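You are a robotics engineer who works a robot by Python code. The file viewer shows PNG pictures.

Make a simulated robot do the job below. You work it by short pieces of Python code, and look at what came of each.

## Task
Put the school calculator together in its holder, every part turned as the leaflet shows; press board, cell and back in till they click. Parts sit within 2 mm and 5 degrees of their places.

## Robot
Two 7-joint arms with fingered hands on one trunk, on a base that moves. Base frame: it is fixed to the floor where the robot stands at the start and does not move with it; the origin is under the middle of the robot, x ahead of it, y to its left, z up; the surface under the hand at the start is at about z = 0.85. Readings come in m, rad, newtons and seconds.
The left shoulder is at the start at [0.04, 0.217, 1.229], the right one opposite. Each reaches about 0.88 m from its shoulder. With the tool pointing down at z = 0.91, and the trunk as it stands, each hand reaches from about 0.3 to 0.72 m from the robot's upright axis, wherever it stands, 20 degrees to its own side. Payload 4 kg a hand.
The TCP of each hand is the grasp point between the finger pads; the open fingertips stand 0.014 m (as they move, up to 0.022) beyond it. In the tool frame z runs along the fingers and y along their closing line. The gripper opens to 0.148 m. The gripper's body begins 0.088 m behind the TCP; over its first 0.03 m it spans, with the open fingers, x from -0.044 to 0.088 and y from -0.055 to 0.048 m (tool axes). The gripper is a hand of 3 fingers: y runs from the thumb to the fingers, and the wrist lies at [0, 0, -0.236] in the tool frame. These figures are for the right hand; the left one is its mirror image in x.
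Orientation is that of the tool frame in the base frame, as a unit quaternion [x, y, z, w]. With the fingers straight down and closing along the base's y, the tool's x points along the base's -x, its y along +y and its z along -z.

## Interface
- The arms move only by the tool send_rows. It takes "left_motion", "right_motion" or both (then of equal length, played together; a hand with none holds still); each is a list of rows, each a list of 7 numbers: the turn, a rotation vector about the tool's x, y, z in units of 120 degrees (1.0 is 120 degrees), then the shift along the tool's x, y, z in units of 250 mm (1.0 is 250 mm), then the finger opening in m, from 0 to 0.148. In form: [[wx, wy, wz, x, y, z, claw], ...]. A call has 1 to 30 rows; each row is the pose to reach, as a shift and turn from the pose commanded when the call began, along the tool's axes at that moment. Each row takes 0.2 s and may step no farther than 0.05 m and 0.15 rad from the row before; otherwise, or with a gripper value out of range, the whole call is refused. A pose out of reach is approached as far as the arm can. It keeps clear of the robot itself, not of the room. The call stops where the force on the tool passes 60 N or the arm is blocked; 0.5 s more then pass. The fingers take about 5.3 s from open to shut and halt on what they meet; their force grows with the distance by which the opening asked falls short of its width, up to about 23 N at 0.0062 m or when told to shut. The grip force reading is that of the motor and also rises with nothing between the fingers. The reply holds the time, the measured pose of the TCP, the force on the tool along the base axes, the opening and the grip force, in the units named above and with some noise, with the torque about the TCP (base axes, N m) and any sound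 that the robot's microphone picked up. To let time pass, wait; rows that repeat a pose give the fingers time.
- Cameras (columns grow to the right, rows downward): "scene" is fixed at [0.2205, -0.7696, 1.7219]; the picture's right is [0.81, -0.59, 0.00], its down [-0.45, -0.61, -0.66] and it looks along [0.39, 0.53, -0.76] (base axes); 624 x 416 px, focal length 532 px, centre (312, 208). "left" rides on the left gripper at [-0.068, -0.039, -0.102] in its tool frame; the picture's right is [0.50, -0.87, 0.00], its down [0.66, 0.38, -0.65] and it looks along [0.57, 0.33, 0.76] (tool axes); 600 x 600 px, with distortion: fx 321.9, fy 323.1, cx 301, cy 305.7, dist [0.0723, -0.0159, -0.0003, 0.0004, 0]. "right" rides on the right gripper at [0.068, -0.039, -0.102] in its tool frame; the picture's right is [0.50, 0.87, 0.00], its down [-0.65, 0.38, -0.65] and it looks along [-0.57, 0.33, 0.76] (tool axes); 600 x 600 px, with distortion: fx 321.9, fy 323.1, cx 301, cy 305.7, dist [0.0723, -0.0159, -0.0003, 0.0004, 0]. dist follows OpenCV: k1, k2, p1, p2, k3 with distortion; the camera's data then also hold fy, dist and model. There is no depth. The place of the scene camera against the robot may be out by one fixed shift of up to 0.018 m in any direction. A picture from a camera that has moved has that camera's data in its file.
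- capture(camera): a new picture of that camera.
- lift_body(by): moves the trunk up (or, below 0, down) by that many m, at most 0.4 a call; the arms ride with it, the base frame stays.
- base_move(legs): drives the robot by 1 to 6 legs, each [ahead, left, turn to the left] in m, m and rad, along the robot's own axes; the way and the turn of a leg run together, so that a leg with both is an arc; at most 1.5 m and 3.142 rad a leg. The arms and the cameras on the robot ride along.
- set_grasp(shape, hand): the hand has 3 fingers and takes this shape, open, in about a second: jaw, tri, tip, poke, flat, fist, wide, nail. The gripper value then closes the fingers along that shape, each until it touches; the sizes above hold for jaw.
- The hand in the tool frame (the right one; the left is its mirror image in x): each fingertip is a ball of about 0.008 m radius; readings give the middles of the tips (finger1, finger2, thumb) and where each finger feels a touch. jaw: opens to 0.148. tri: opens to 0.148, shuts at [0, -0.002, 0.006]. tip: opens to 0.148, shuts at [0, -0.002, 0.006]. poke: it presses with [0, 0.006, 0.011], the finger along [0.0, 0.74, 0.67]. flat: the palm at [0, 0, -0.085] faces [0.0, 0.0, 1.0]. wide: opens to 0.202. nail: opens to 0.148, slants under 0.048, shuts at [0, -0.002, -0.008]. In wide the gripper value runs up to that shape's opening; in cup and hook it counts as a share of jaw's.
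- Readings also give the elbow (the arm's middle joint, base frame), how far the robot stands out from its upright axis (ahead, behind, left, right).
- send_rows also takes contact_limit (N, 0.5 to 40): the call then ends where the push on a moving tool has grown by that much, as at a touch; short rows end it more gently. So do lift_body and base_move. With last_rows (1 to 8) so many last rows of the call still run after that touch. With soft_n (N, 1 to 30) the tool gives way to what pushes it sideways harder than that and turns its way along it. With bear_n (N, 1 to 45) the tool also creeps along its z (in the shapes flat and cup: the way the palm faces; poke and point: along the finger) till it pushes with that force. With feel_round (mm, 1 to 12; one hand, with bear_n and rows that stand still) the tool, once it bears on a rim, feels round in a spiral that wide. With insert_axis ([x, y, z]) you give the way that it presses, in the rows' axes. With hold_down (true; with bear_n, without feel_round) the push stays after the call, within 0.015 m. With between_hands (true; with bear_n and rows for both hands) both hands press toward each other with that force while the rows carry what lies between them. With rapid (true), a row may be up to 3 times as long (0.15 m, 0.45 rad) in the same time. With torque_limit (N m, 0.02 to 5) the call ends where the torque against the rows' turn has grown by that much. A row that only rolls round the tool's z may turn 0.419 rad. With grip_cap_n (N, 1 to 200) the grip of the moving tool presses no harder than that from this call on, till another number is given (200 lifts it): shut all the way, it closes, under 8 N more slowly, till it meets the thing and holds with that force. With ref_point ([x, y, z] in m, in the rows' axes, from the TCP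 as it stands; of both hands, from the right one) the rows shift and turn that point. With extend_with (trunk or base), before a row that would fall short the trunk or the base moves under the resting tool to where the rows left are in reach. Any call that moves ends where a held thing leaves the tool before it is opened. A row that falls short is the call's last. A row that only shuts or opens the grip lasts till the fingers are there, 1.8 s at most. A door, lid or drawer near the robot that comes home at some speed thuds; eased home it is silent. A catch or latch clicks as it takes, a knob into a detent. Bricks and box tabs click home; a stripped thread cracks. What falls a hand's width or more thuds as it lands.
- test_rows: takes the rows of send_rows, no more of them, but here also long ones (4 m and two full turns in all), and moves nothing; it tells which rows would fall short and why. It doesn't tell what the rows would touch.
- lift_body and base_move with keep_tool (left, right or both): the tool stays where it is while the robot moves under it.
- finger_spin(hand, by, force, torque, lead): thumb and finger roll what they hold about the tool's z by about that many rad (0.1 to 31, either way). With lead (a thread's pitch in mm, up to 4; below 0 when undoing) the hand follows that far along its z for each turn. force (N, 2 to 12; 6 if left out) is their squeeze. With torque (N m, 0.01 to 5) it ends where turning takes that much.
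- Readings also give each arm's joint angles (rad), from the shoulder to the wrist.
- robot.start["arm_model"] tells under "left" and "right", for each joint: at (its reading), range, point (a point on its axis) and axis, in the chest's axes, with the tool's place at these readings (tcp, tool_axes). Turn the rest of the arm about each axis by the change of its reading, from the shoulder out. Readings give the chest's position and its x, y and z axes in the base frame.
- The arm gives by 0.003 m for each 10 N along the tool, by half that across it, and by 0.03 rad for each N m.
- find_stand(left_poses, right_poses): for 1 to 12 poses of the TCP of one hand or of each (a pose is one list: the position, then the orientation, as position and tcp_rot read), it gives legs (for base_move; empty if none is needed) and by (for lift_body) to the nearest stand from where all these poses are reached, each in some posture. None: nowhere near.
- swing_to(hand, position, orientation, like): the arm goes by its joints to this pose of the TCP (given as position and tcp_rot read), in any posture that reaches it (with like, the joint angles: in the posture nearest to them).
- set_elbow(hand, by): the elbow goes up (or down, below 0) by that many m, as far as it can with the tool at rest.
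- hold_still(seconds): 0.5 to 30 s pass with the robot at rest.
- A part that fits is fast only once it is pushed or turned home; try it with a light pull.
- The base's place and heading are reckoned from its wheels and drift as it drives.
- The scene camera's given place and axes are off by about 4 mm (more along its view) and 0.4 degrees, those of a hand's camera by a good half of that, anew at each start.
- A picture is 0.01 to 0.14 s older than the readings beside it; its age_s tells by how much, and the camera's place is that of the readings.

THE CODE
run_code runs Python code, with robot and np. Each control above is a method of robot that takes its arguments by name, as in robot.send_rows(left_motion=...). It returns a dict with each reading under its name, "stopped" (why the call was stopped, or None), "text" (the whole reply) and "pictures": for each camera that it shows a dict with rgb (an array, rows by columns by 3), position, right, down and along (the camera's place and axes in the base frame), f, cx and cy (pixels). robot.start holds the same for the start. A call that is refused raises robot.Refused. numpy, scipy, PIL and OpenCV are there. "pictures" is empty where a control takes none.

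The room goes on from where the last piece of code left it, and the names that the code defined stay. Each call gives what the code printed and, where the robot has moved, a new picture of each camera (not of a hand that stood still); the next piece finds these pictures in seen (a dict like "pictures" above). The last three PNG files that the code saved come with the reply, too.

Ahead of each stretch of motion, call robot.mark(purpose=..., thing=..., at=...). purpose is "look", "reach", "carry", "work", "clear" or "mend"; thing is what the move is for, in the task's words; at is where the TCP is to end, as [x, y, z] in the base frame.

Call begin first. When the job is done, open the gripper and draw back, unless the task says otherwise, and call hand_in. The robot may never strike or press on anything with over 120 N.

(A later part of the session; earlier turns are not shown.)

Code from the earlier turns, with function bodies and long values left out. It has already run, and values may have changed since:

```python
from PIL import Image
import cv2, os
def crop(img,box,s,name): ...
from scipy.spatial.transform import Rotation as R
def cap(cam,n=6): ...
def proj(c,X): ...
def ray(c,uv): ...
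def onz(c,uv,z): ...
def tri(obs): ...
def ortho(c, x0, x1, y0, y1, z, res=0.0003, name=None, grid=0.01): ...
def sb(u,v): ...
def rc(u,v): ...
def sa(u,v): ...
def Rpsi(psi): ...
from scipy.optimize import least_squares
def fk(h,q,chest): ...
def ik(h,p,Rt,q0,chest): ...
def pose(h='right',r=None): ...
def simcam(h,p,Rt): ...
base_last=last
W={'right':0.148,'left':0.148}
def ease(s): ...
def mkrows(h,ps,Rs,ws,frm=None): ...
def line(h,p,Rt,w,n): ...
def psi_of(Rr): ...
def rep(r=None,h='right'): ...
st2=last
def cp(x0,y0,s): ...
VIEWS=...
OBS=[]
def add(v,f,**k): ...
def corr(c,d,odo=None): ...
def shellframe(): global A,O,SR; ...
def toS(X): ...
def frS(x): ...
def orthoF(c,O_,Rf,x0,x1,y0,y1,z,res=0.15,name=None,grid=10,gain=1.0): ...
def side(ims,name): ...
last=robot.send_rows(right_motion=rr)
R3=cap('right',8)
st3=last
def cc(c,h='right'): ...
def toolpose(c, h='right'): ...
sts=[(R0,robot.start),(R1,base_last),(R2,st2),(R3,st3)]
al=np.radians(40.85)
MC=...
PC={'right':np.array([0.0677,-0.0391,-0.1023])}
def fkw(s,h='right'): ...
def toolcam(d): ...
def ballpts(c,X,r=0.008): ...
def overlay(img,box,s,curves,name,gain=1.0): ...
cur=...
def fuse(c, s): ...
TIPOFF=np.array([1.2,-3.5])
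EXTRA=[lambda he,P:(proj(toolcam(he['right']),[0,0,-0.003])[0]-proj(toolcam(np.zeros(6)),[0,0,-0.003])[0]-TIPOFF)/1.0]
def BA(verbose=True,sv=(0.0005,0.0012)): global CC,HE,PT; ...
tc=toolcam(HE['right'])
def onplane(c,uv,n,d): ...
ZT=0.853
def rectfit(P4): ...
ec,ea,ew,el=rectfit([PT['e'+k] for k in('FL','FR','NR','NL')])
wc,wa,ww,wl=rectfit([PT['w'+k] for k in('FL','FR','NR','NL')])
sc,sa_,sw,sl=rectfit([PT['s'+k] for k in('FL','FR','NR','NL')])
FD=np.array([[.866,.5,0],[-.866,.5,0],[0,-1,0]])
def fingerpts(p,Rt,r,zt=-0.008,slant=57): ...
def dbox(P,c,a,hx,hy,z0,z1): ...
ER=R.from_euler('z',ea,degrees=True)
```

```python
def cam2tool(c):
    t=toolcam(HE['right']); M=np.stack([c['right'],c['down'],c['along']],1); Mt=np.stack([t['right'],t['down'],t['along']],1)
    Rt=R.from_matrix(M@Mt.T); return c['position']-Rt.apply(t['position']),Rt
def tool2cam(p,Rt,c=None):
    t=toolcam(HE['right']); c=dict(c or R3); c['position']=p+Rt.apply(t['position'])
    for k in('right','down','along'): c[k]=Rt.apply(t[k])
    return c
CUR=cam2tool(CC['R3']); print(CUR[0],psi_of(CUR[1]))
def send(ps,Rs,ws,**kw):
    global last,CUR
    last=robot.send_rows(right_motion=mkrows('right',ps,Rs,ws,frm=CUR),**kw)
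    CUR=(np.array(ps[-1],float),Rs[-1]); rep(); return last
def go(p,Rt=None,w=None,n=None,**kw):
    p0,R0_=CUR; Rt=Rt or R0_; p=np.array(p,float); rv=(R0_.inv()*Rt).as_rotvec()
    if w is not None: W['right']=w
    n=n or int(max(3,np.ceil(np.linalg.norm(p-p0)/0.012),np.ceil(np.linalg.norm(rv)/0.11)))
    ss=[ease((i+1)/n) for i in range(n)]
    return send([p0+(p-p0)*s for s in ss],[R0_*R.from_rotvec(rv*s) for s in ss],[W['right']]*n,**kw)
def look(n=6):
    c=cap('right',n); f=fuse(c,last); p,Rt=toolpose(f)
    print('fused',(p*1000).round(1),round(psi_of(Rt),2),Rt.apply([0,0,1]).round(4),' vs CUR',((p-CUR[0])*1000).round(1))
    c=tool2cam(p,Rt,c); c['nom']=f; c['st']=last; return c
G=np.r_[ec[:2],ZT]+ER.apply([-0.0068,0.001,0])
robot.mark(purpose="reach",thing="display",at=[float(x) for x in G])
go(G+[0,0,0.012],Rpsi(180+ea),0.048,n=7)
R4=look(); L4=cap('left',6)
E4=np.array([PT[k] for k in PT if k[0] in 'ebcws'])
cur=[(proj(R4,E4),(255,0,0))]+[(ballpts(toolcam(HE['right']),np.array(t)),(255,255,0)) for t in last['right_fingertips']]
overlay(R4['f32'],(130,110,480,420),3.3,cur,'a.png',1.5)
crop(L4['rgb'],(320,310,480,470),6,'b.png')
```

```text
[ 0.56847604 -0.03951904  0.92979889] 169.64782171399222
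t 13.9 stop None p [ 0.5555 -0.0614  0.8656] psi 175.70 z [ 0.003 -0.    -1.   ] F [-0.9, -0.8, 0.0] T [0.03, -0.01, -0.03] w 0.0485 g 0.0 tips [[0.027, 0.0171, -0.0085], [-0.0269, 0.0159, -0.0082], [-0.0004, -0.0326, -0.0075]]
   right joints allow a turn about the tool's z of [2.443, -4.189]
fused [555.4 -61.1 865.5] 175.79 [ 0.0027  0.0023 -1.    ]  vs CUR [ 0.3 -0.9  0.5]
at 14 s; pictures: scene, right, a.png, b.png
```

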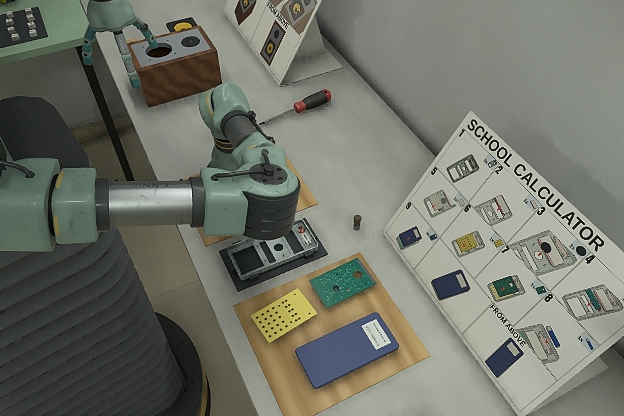

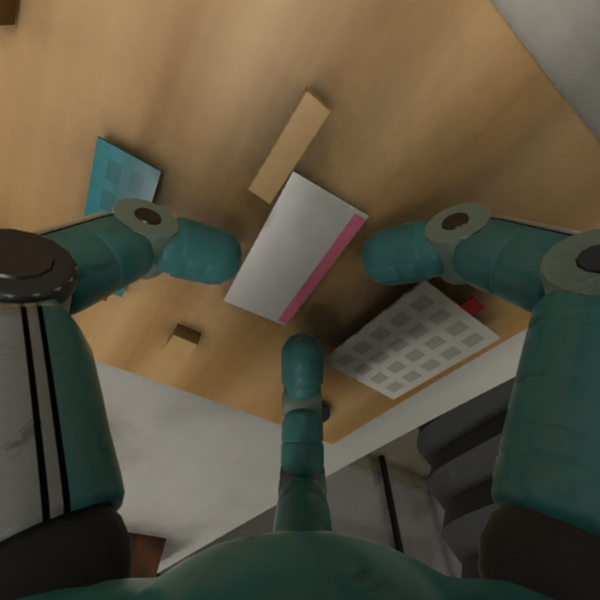

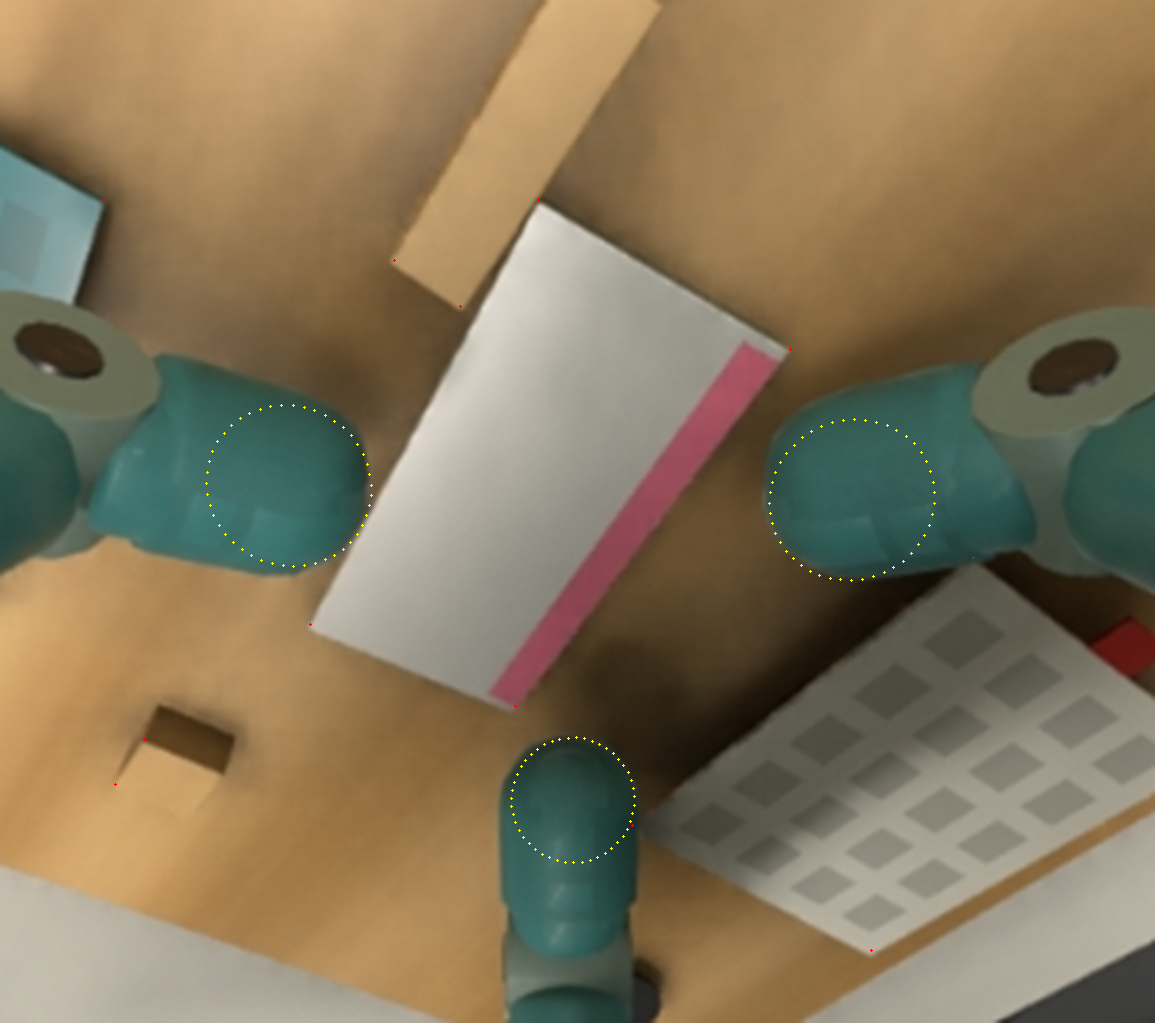

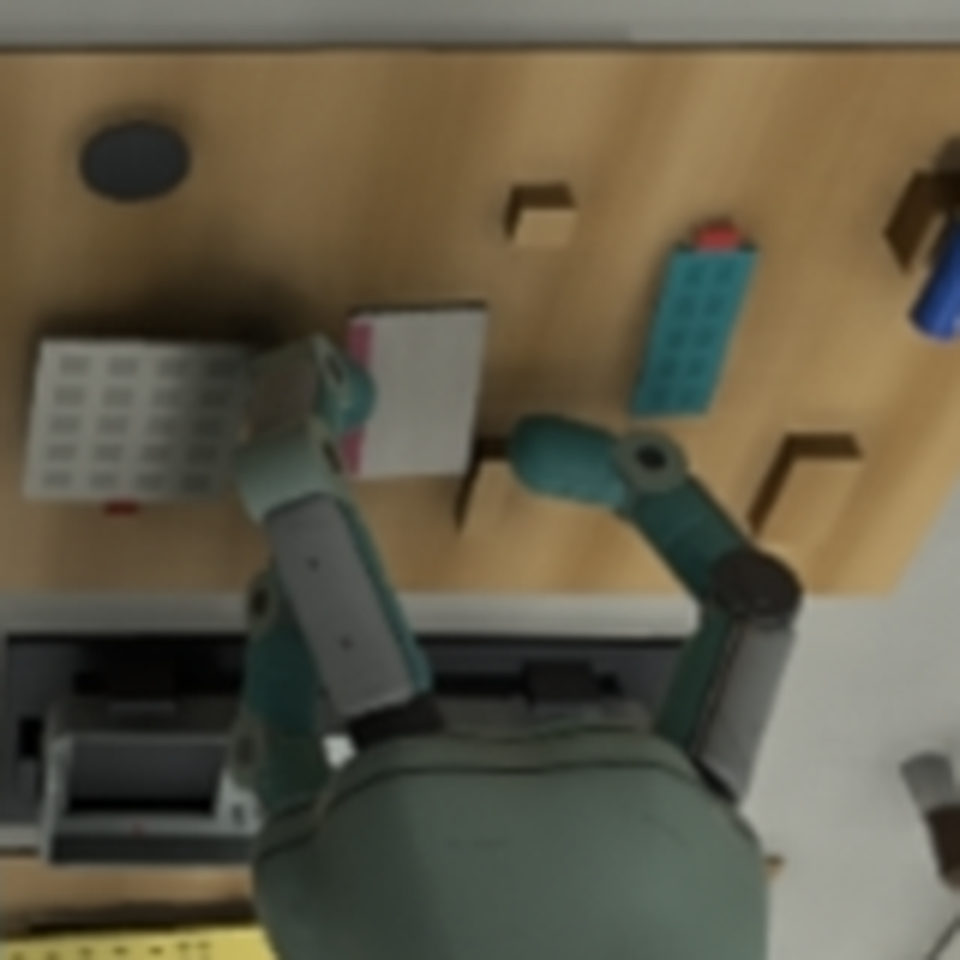

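```python
g=CUR[0]+[0,0.0015,0]; Rg=CUR[1]
send([np.r_[g[:2],ZT+0.008],np.r_[g[:2],ZT+0.004]]+[np.r_[g[:2],ZT+0.004]]*4,[Rg]*6,[0.048]*6,bear_n=3)
print(last['text'][:300])
R5=look()
cur=[(proj(R5,E4),(255,0,0))]+[(ballpts(toolcam(HE['right']),np.array(t)),(255,255,0)) for t in last['right_fingertips']]
overlay(R5['f32'],(130,110,480,420),3.3,cur,'a.png',1.5)
```

```text
t 15.2 stop None p [ 0.5556 -0.06    0.8541] psi 175.70 z [ 0.003 -0.    -1.   ] F [-0.8, -0.4, 0.1] T [0.01, 0.01, 0.02] w 0.0483 g 0.1 tips [[0.0282, 0.0161, -0.0082], [-0.0269, 0.0159, -0.0082], [-0.0004, -0.0326, -0.0075]]
   left_mean force [-0.08, 0.41, -0.21]
   right_mean force [-0.07, 0.03, 1.07]
   right joints allow a turn about the tool's z of [2.443, -4.189]
t: 15.2
left_position: [0.4905, 0.2634, 1.0488]
left_tcp_rot: [0.819, -0.574, -0.001, 0.001]
left_ft_force: [0.0, 0.0, 0.0]
left_mean force: [-0.08, 0.41, -0.21]
left_ft_torque: [0.01, 0.01, 0.01]
left_width: 0.1481
left_grip_force: 0.0
left_shape: jaw
left_fingertips: [[-0.071, 0.0413, 0.0063], [0.
fused [555.5 -59.5 853.8] 175.77 [ 2.3e-03  1.0e-04 -1.0e+00]  vs CUR [ 0.4 -0.7 -3.2]
at 15 s; pictures: scene, right, a.png
```

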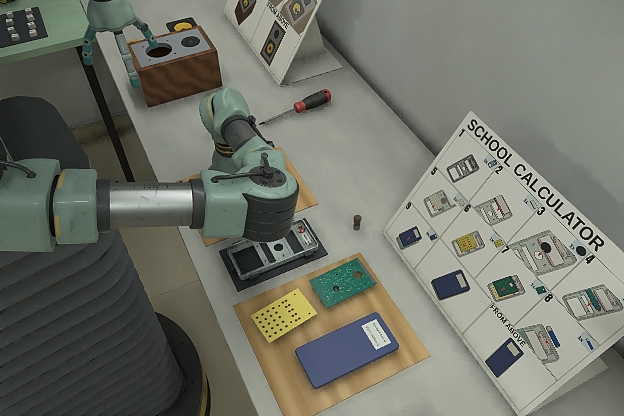

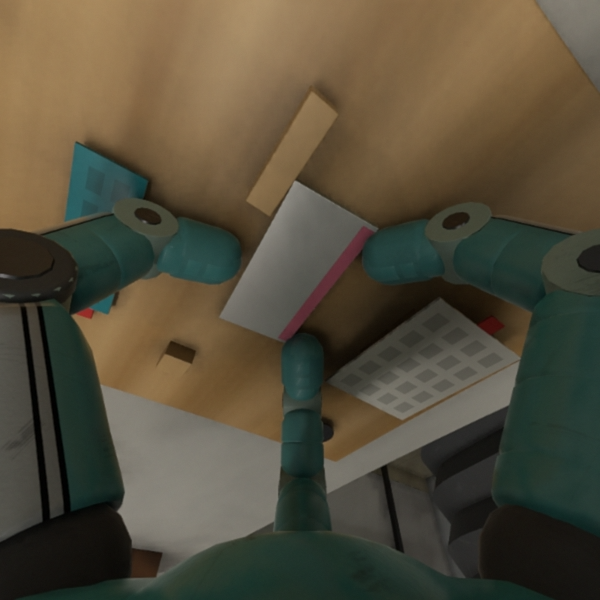

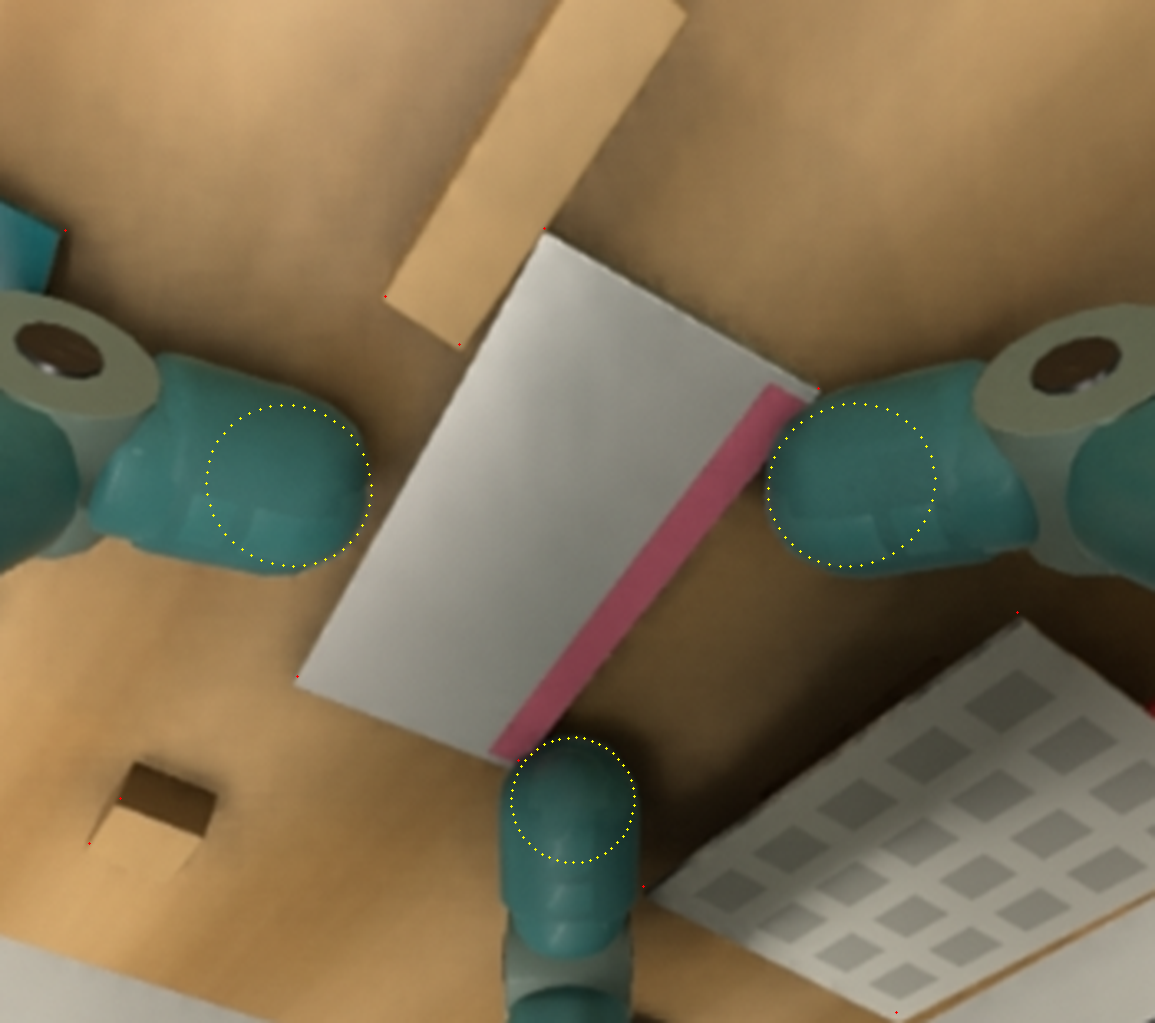

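```python
Z=[0.0]*6
last=robot.send_rows(right_motion=[Z+[0.048]]*2+[Z+[0.0]]*2,bear_n=3,grip_cap_n=5); rep(); W['right']=0.0
R6=look(); L6=cap('left',6)
def tips(): return [(ballpts(toolcam(HE['right']),np.array(t)),(255,255,0)) for t in last['right_fingertips']]
overlay(R6['f32'],(130,110,480,420),3.3,[(proj(R6,E4),(255,0,0))]+tips(),'a.png',1.5)
crop(L6['rgb'],(320,310,480,470),6,'b.png')
```

```text
t 19.4 stop None p [ 0.5548 -0.0591  0.8538] psi 175.70 z [ 0.003 -0.    -1.   ] F [-0.3, -1.2, 1.4] T [-0.02, -0.01, -0.09] w 0.0343 g 5.2 tips [[0.0039, 0.0093, -0.0088], [-0.0195, 0.0105, -0.0119], [0.0002, -0.0334, -0.0063]]
   left_mean force [-0.06, 0.02, -0.06]
   right_mean force [-1.82, -1.31, 3.34]
   right_touch [[0.0011, 0.0033, -0.0021], None, [-0.0045, -0.0285, -0.0002]]
   right joints allow a turn about the tool's z of [2.443, -4.189]
fused [554.7 -59.4 853.9] 175.66 [ 3.7e-03  6.0e-04 -1.0e+00]  vs CUR [-0.4 -0.6 -3.1]
at 19 s; pictures: scene, right, a.png, b.png
```

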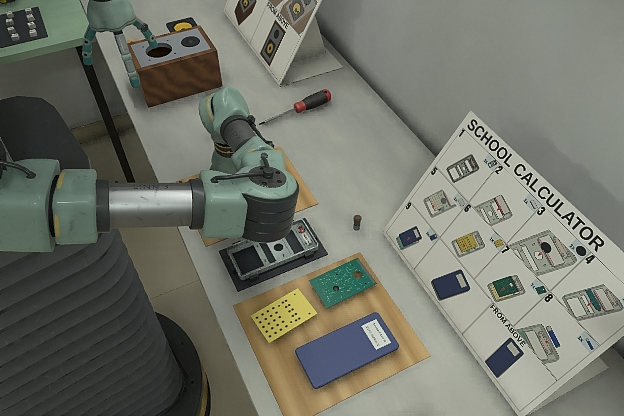

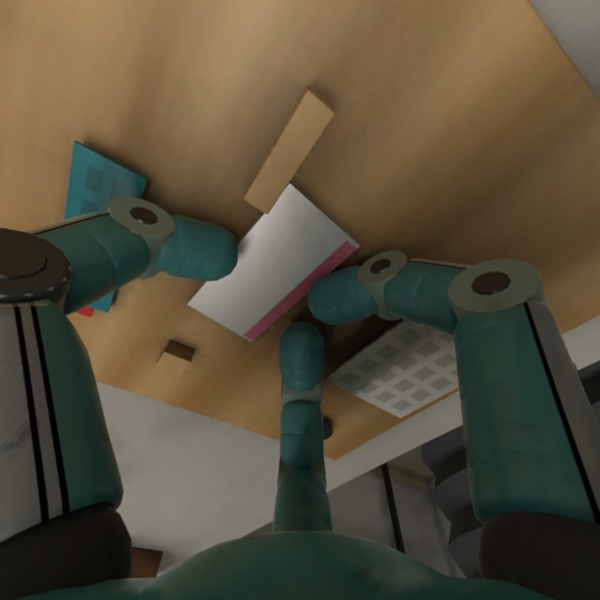

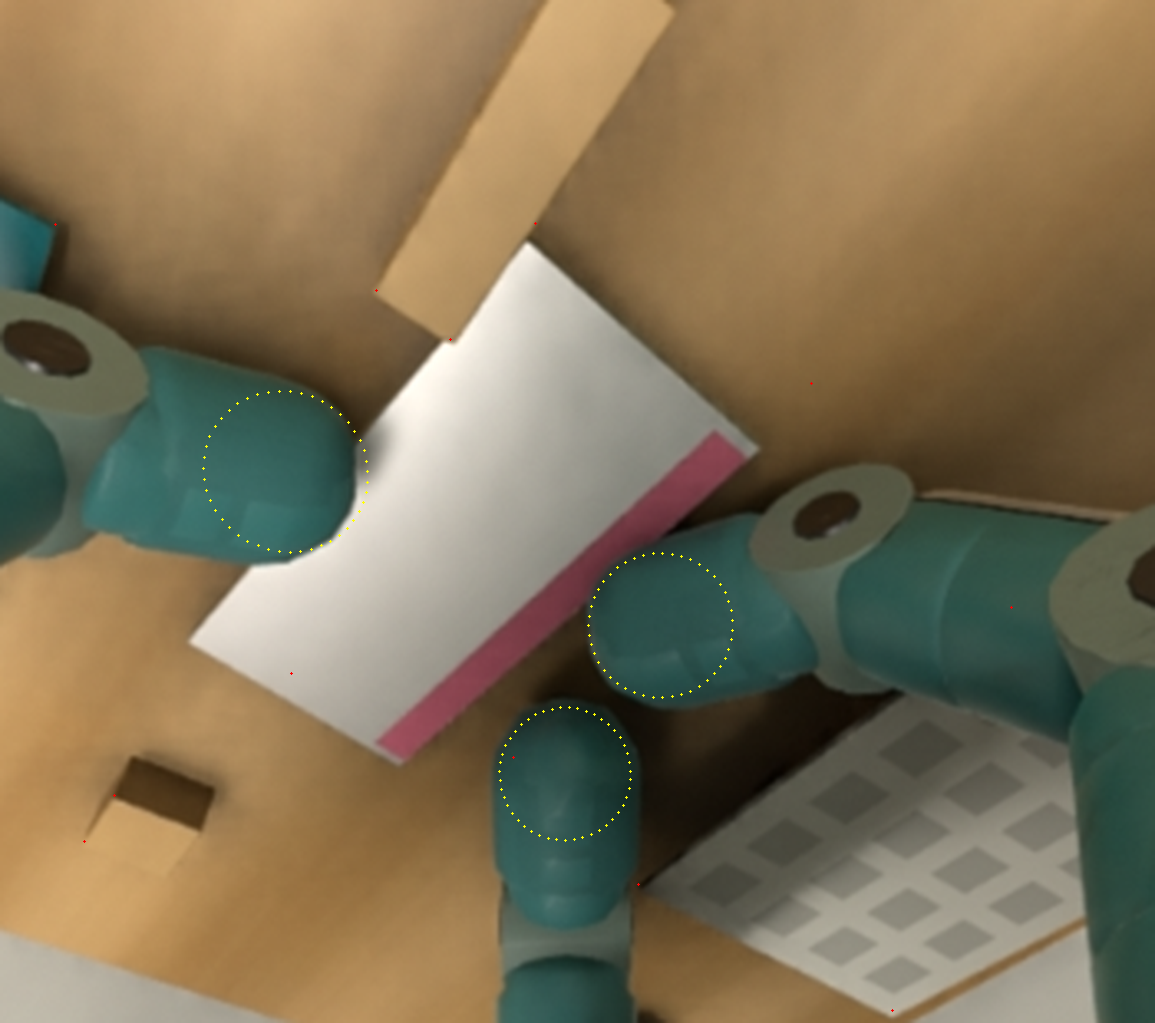

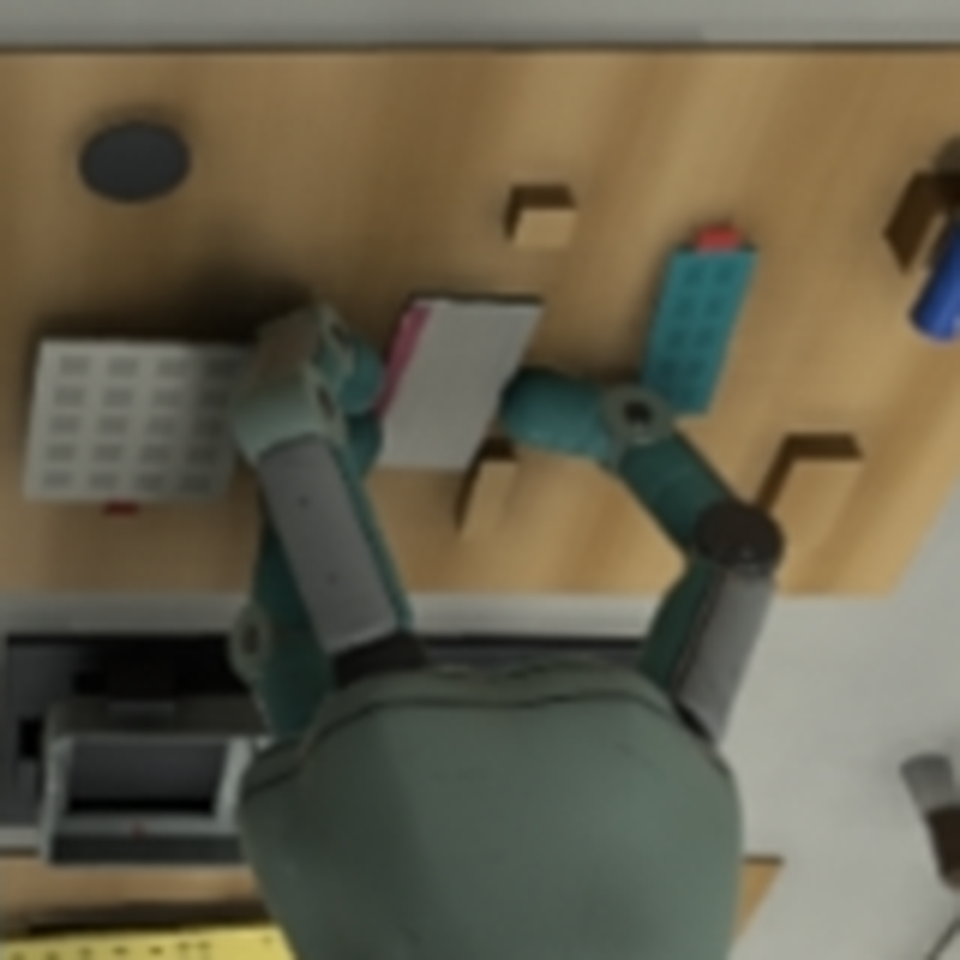

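```python
def pnp(c,M,uv,x0,wz=None):
    M=np.array(M,float); uv=np.array(uv,float)
    def f(x):
        r=(proj(c,x[:3]+R.from_euler('xyz',x[3:]).apply(M))-uv).ravel()/0.4
        if wz is not None: r=np.r_[r,(x[2]-wz[0])/wz[1],x[3:5]/wz[2]]
        return r
    s=least_squares(f,np.array(x0,float),x_scale=0.001); sd=np.sqrt(np.diag(np.linalg.pinv(s.jac.T@s.jac)))
    print('pos',(s.x[:3]*1000).round(1),'eul',np.degrees(s.x[3:]).round(1),'rms %.2f'%(np.sqrt(np.mean(s.fun**2))*.4),'sd',(sd[:3]*1000).round(1),np.degrees(sd[3:]).round(1))
    return s.x[:3],R.from_euler('xyz',s.x[3:])
def rect(a,b): return np.array([[a,b,0],[a,-b,0],[-a,-b,0],[-a,b,0]])/2
DM=rect(0.0310,0.0632)
f=cp(130,110,3.3)
pd,Rd=pnp(R6,DM,[f(187,641),f(528,240),f(762,449),f(401,767)],np.r_[ec,0,0,0])
p6,Rt6=cam2tool(R6)
for t in last['right_fingertips']+[x for x in last['right_touch'] if x]: print((Rd.inv().apply(p6+Rt6.apply(t)-pd)*1000).round(1))
```

```text
pos [568.8 -58.5 858.2] eul [ -0.3   2.3 -15.7] rms 0.12 sd [0.1 0.2 0.4] [0.4 0.5 0.1]
[-21.9 -10.3   3.5]
[-27.8  12.4   6.5]
[19.3  1.7  2.9]
[-16.3  -6.3  -2.9]
[13.9  5.4 -3.4]
at 19 s; pictures: none, as the robot has not moved
```

```python
CUR=(p6,CUR[1])
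def hold(pd,Rd,pt,Rt): 
    global HP,HR
    HP=Rt.inv().apply(pd-pt); HR=Rt.inv()*Rd; print('in hand',(HP*1000).round(1))
def toolfor(pS,pitch=0,roll=0,yaw=0):
    Ro=SR*R.from_euler('xyz',[roll,pitch,yaw],degrees=True); Rt=Ro*HR.inv(); return frS(pS)-Rt.apply(HP),Rt
hold(pd,Rd,p6,Rt6)
def bez(P,s):
    P=[np.array(p,float) for p in P]
    while len(P)>1: P=[a*(1-s)+b*s for a,b in zip(P,P[1:])]
    return P[0]
def arc(p,Rt,n,up=0.03,dn=0.02,lift=0,w=None,ws=None,rv=None,**kw):
    p0,R0_=CUR; p=np.array(p,float)
    if rv is None: rv=(R0_.inv()*Rt).as_rotvec()
    if w is not None: W['right']=w
    ps=[p0+[0,0,0.008*(i+1)] for i in range(lift)]; Rs=[R0_]*lift; q=ps[-1] if lift else p0
    for i in range(n):
        s=(i+1)/n; ps.append(bez([q,q+[0,0,up],p+[0,0,dn],p],s)); Rs.append(R0_*R.from_rotvec(rv*ease(s)))
    ws=list(ws or []); ws+= [W['right']]*(len(ps)-len(ws))
    return send(ps,Rs,ws,**kw)
p,Rt=toolfor([32.4,0,3.3+20],pitch=-6); print(p,psi_of(Rt))
robot.mark(purpose="carry",thing="display",at=[float(x) for x in toolfor([32.4,0,8],pitch=-6)[0]])
arc(p,Rt,18,up=0.025,dn=0.025,lift=3)
R7=look(); L7=cap('left',6)
SH=np.array([PT[k] for k in PT if k[0] in 'vkfhr'])
overlay(R7['f32'],(80,80,520,440),2.8,[(proj(R7,SH),(255,0,0))]+tips(),'a.png',1.5)
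crop(L7['rgb'],(320,310,500,500),5,'b.png')
```

```text
in hand [ -1.9 -14.   -4.2]
[ 0.56586932 -0.23464205  0.88215777] 181.57012831740613
t 21.7 stop stopped in row 9 (right hand): the held thing left the tool; the commanded pose is now the measured one p [ 0.5579 -0.1032  0.8947] psi 177.41 z [ 0.044 -0.008 -0.999] F [-0.2, -0.9, 0.0] T [0.0, 0.01, -0.03] w 0.029 g 0.1 tips [[0.0046, 0.0019, -0.0086], [-0.017, 0.0105, -0.009], [-0.0003, -0.0285, -0.0079]]
   right joints allow a turn about the tool's z of [2.618, -4.189]
   stopped in row 9 (right hand) the held thing left the tool; the commanded pose is now the measured one
fused [ 557.7 -103.   895.1] 177.36 [ 0.0445 -0.0085 -0.999 ]  vs CUR [ -8.2 131.6  12.9]
at 23 s; pictures: scene, right, a.png, b.png
```

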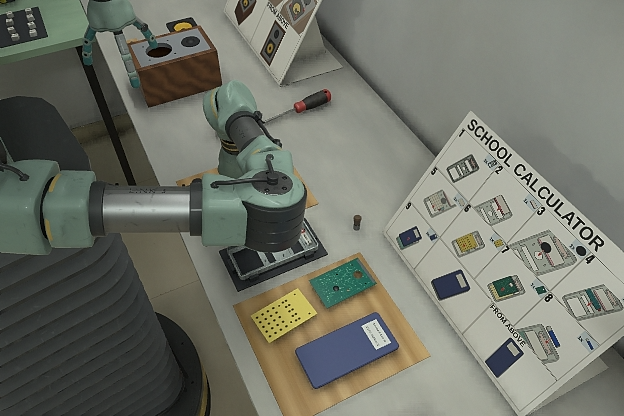

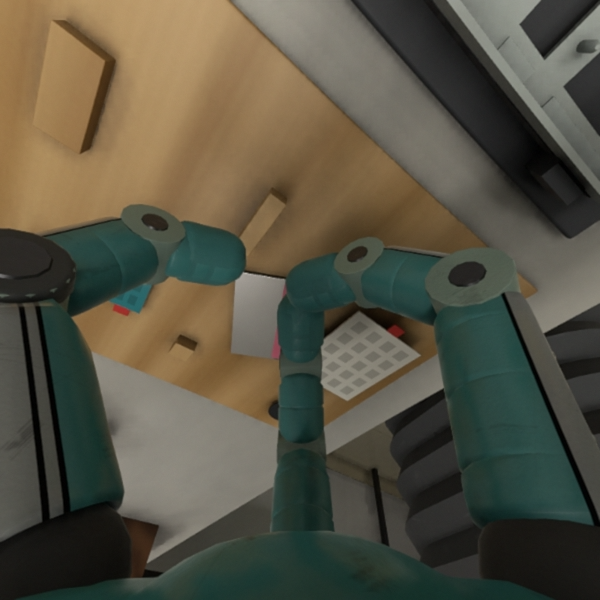

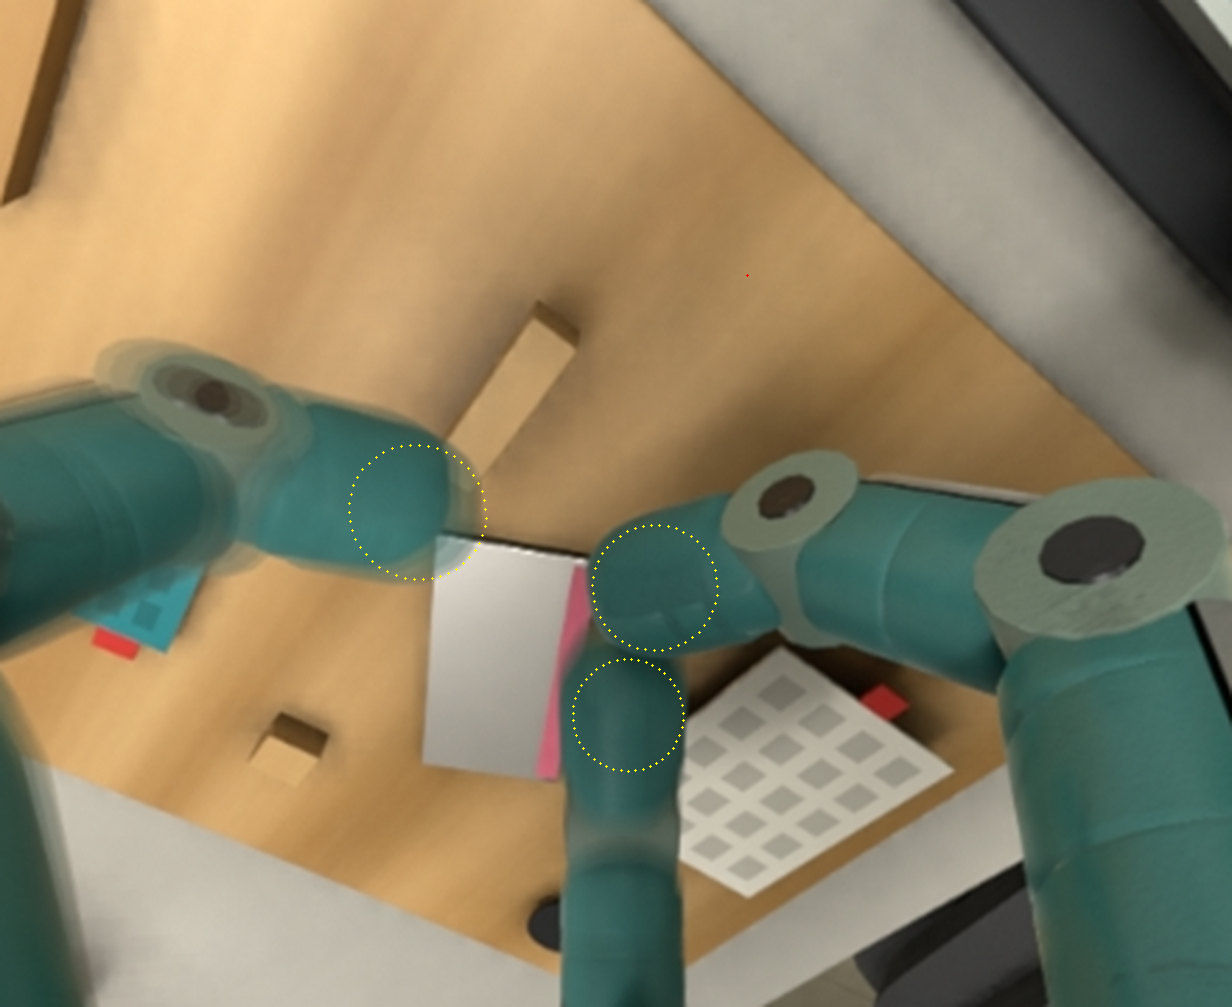

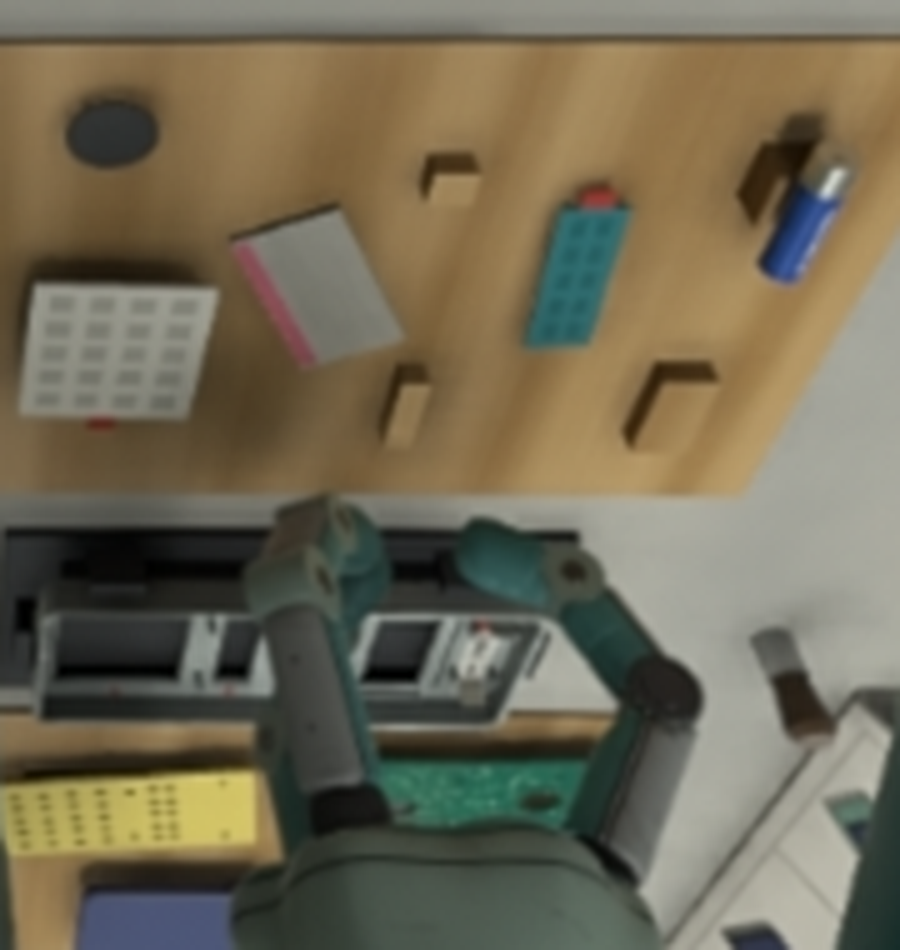

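```python
f=cp(130,110,3.3)
pnp(R4,DM,[f(310,628),f(540,202),f(792,350),f(513,712)],np.r_[ec,0,0,0])
pnp(R5,DM,[f(294,684),f(546,233),f(821,392),f(513,767)],np.r_[ec,0,0,0])
r=robot.capture(camera='right'); print({k:v for k,v in r.items() if k!='pictures'})
print(robot.test_rows(right_motion=[Z+[0.048]])['text'])
R7=look(); L7=cap('left',6)
overlay(R7['f32'],(130,170,430,420),4,[(proj(R7,E4),(255,0,0))]+tips(),'a.png',1.5)
crop(R7['rgb'],(340,0,600,260),4,'b.png')
```

```text
pos [561.8 -61.8 857.1] eul [-0.1 -0.2 -4.4] rms 0.27 sd [0.1 0.2 0.4] [0.4 0.6 0.2]
pos [562.  -62.  857.8] eul [-0.4 -1.1 -4.6] rms 0.28 sd [0.1 0.2 0.4] [0.4 0.5 0.1]
{'stopped': None, 'text': 'taken', 'taken': ''}
every row is in reach
right fingertips at the last pose, as now bent (base frame): [[0.559, -0.108, 0.905], [0.557, -0.097, 0.904], [0.586, -0.104, 0.903]]
fused [ 557.7 -103.   895. ] 177.35 [ 0.0444 -0.0085 -0.999 ]  vs CUR [ -8.2 131.6  12.9]
at 26 s; pictures: scene, a.png, b.png
```

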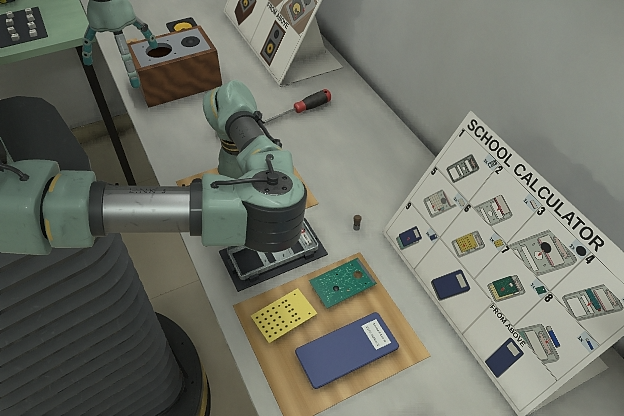

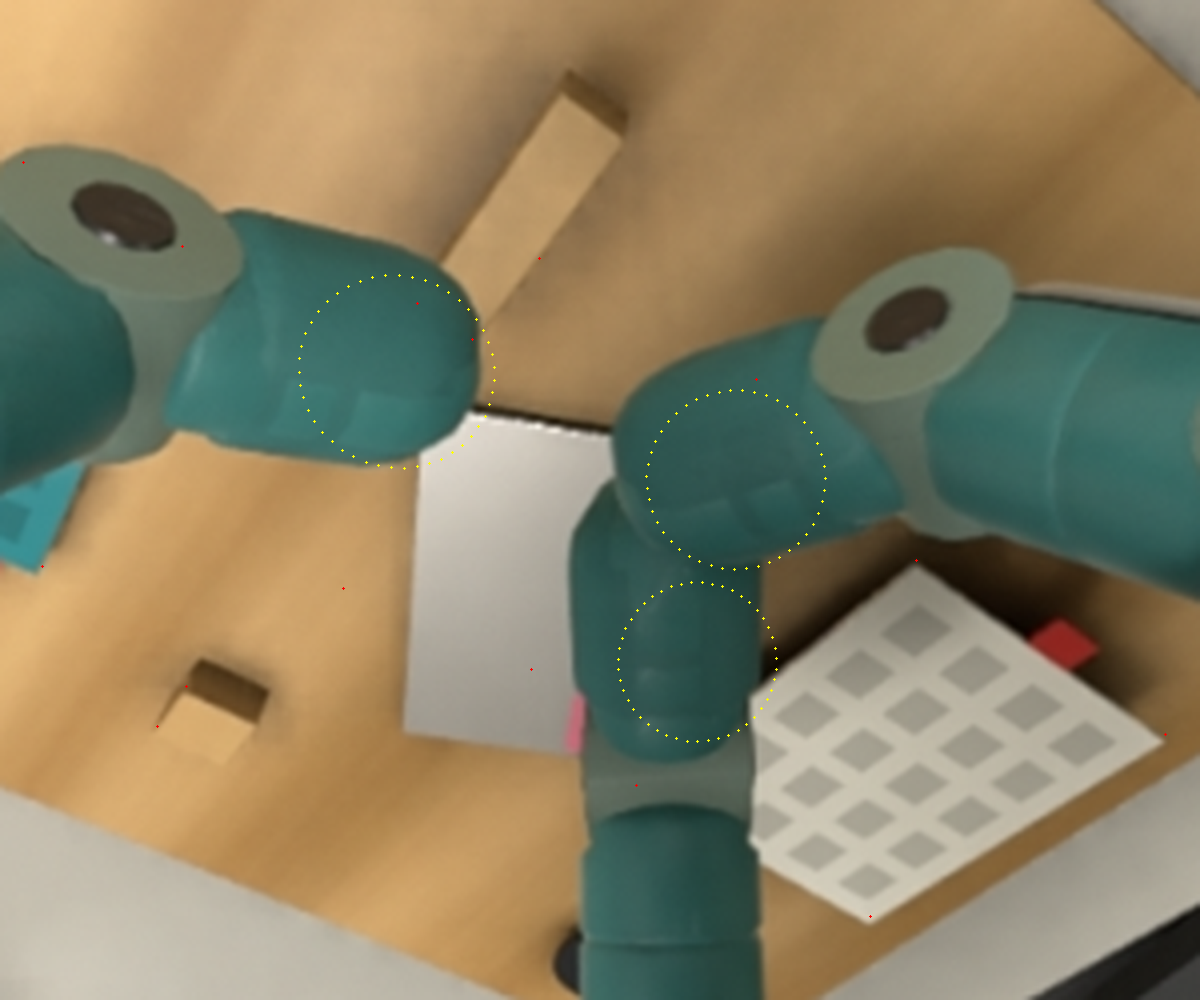

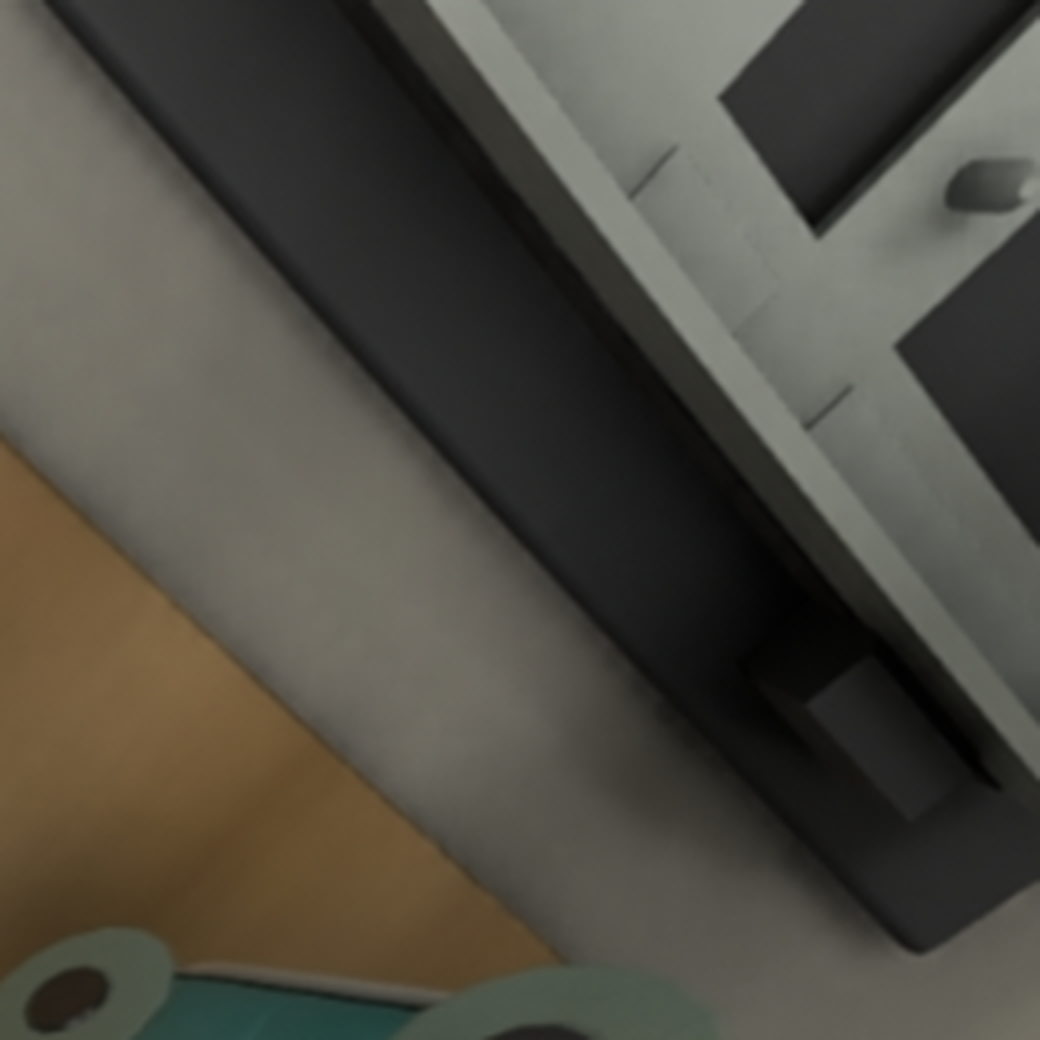

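```python
def LC(c):
    q=dict(CC['L2']); q['rgb']=c['rgb']; q['f32']=c['f32']; return q
f=cp(320,310,5)
Pq=[onz(CC['L2'],f(*uv),0.8564) for uv in((338,208),(407,339),(306,368),(231,242))]
print(np.round(Pq,4)); ec,ea,ew,el=rectfit(Pq); print(ec,ea,ew,el)
f=cp(80,80,2.8); print([onz(R7,f(*uv),0.8564).round(4) for uv in((422,764),(438,536),(557,781))],[ (onz(R7,f(*uv),0.866)-PT[k]).round(4) for uv,k in(((781,646),'wFR'),((748,896),'wNL'))])
I=R.identity()
side([orthoF(c,np.zeros(3),I,430,730,-200,80,856.4,res=0.35,grid=20,gain=1.2) for c in (LC(L7),R7)],'a.png')
```

```text
[[ 0.5613 -0.0081  0.8564]
 [ 0.5804 -0.0691  0.8564]
 [ 0.5514 -0.0784  0.8564]
 [ 0.5325 -0.0173  0.8564]]
[ 0.55638061 -0.0432004   0.8564    ] 17.37356924220777 0.03035805406880094 0.06393951423047993
[array([ 0.5616, -0.0066,  0.8564]), array([ 0.5799, -0.0677,  0.8564]), array([ 0.5319, -0.0166,  0.8564])] [array([-0.0002,  0.0005, -0.0002]), array([-0.0002,  0.001 ,  0.0001])]
at 26 s; pictures: a.png
```

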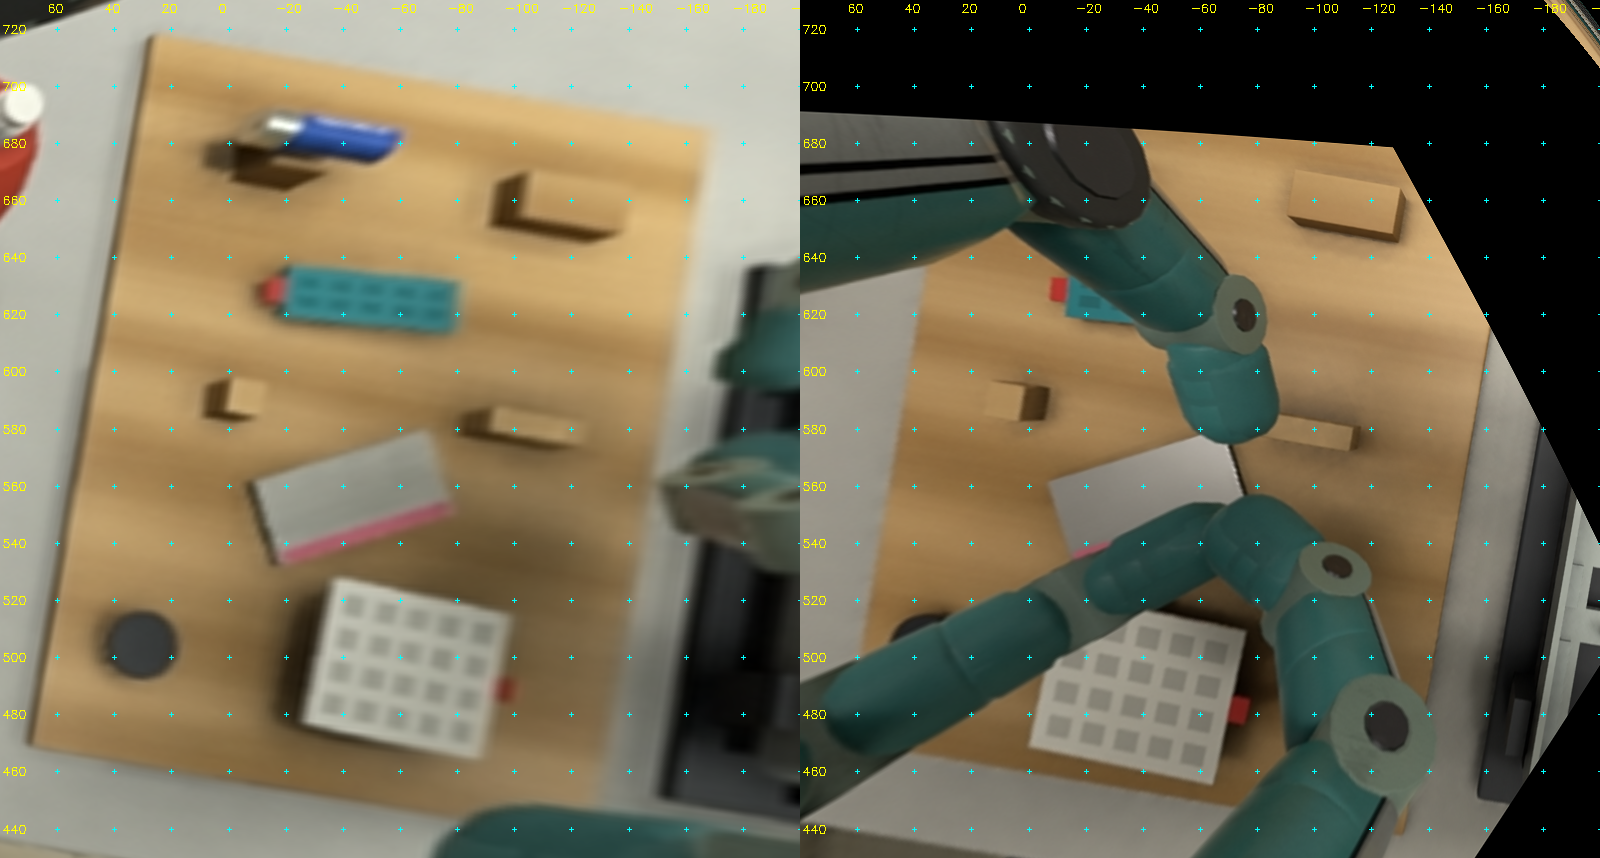

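```python
CUR=cam2tool(R7); CUR=(CUR[0]+[0.0002,-0.0007,0],CUR[1])
ec=np.array([0.5563,-0.0428,0.8564])
robot.mark(purpose="mend",thing="display",at=[0.570,-0.043,0.856])
arc([0.555,-0.0432,0.863],Rpsi(178),8,up=0.0,dn=0.018,w=0.013)
R8=look()
overlay(R8['f32'],(130,110,480,420),3.3,[(proj(R8,E4),(255,0,0))]+tips(),'a.png',1.5)
```

```text
t 28.3 stop None p [ 0.555  -0.042   0.8634] psi 177.73 z [ 0.003 -0.    -1.   ] F [-0.1, -1.2, -0.4] T [0.02, 0.02, -0.01] w 0.0128 g 0.1 tips [[0.0117, 0.0081, -0.0076], [-0.0131, 0.0068, -0.0083], [-0.0006, -0.015, -0.0085]]
   right joints allow a turn about the tool's z of [2.443, -4.189]
fused [555.4 -41.9 863.9] 177.7 [ 0.0025  0.     -1.    ]  vs CUR [0.4 1.3 0.9]
at 28 s; pictures: scene, right, a.png
```

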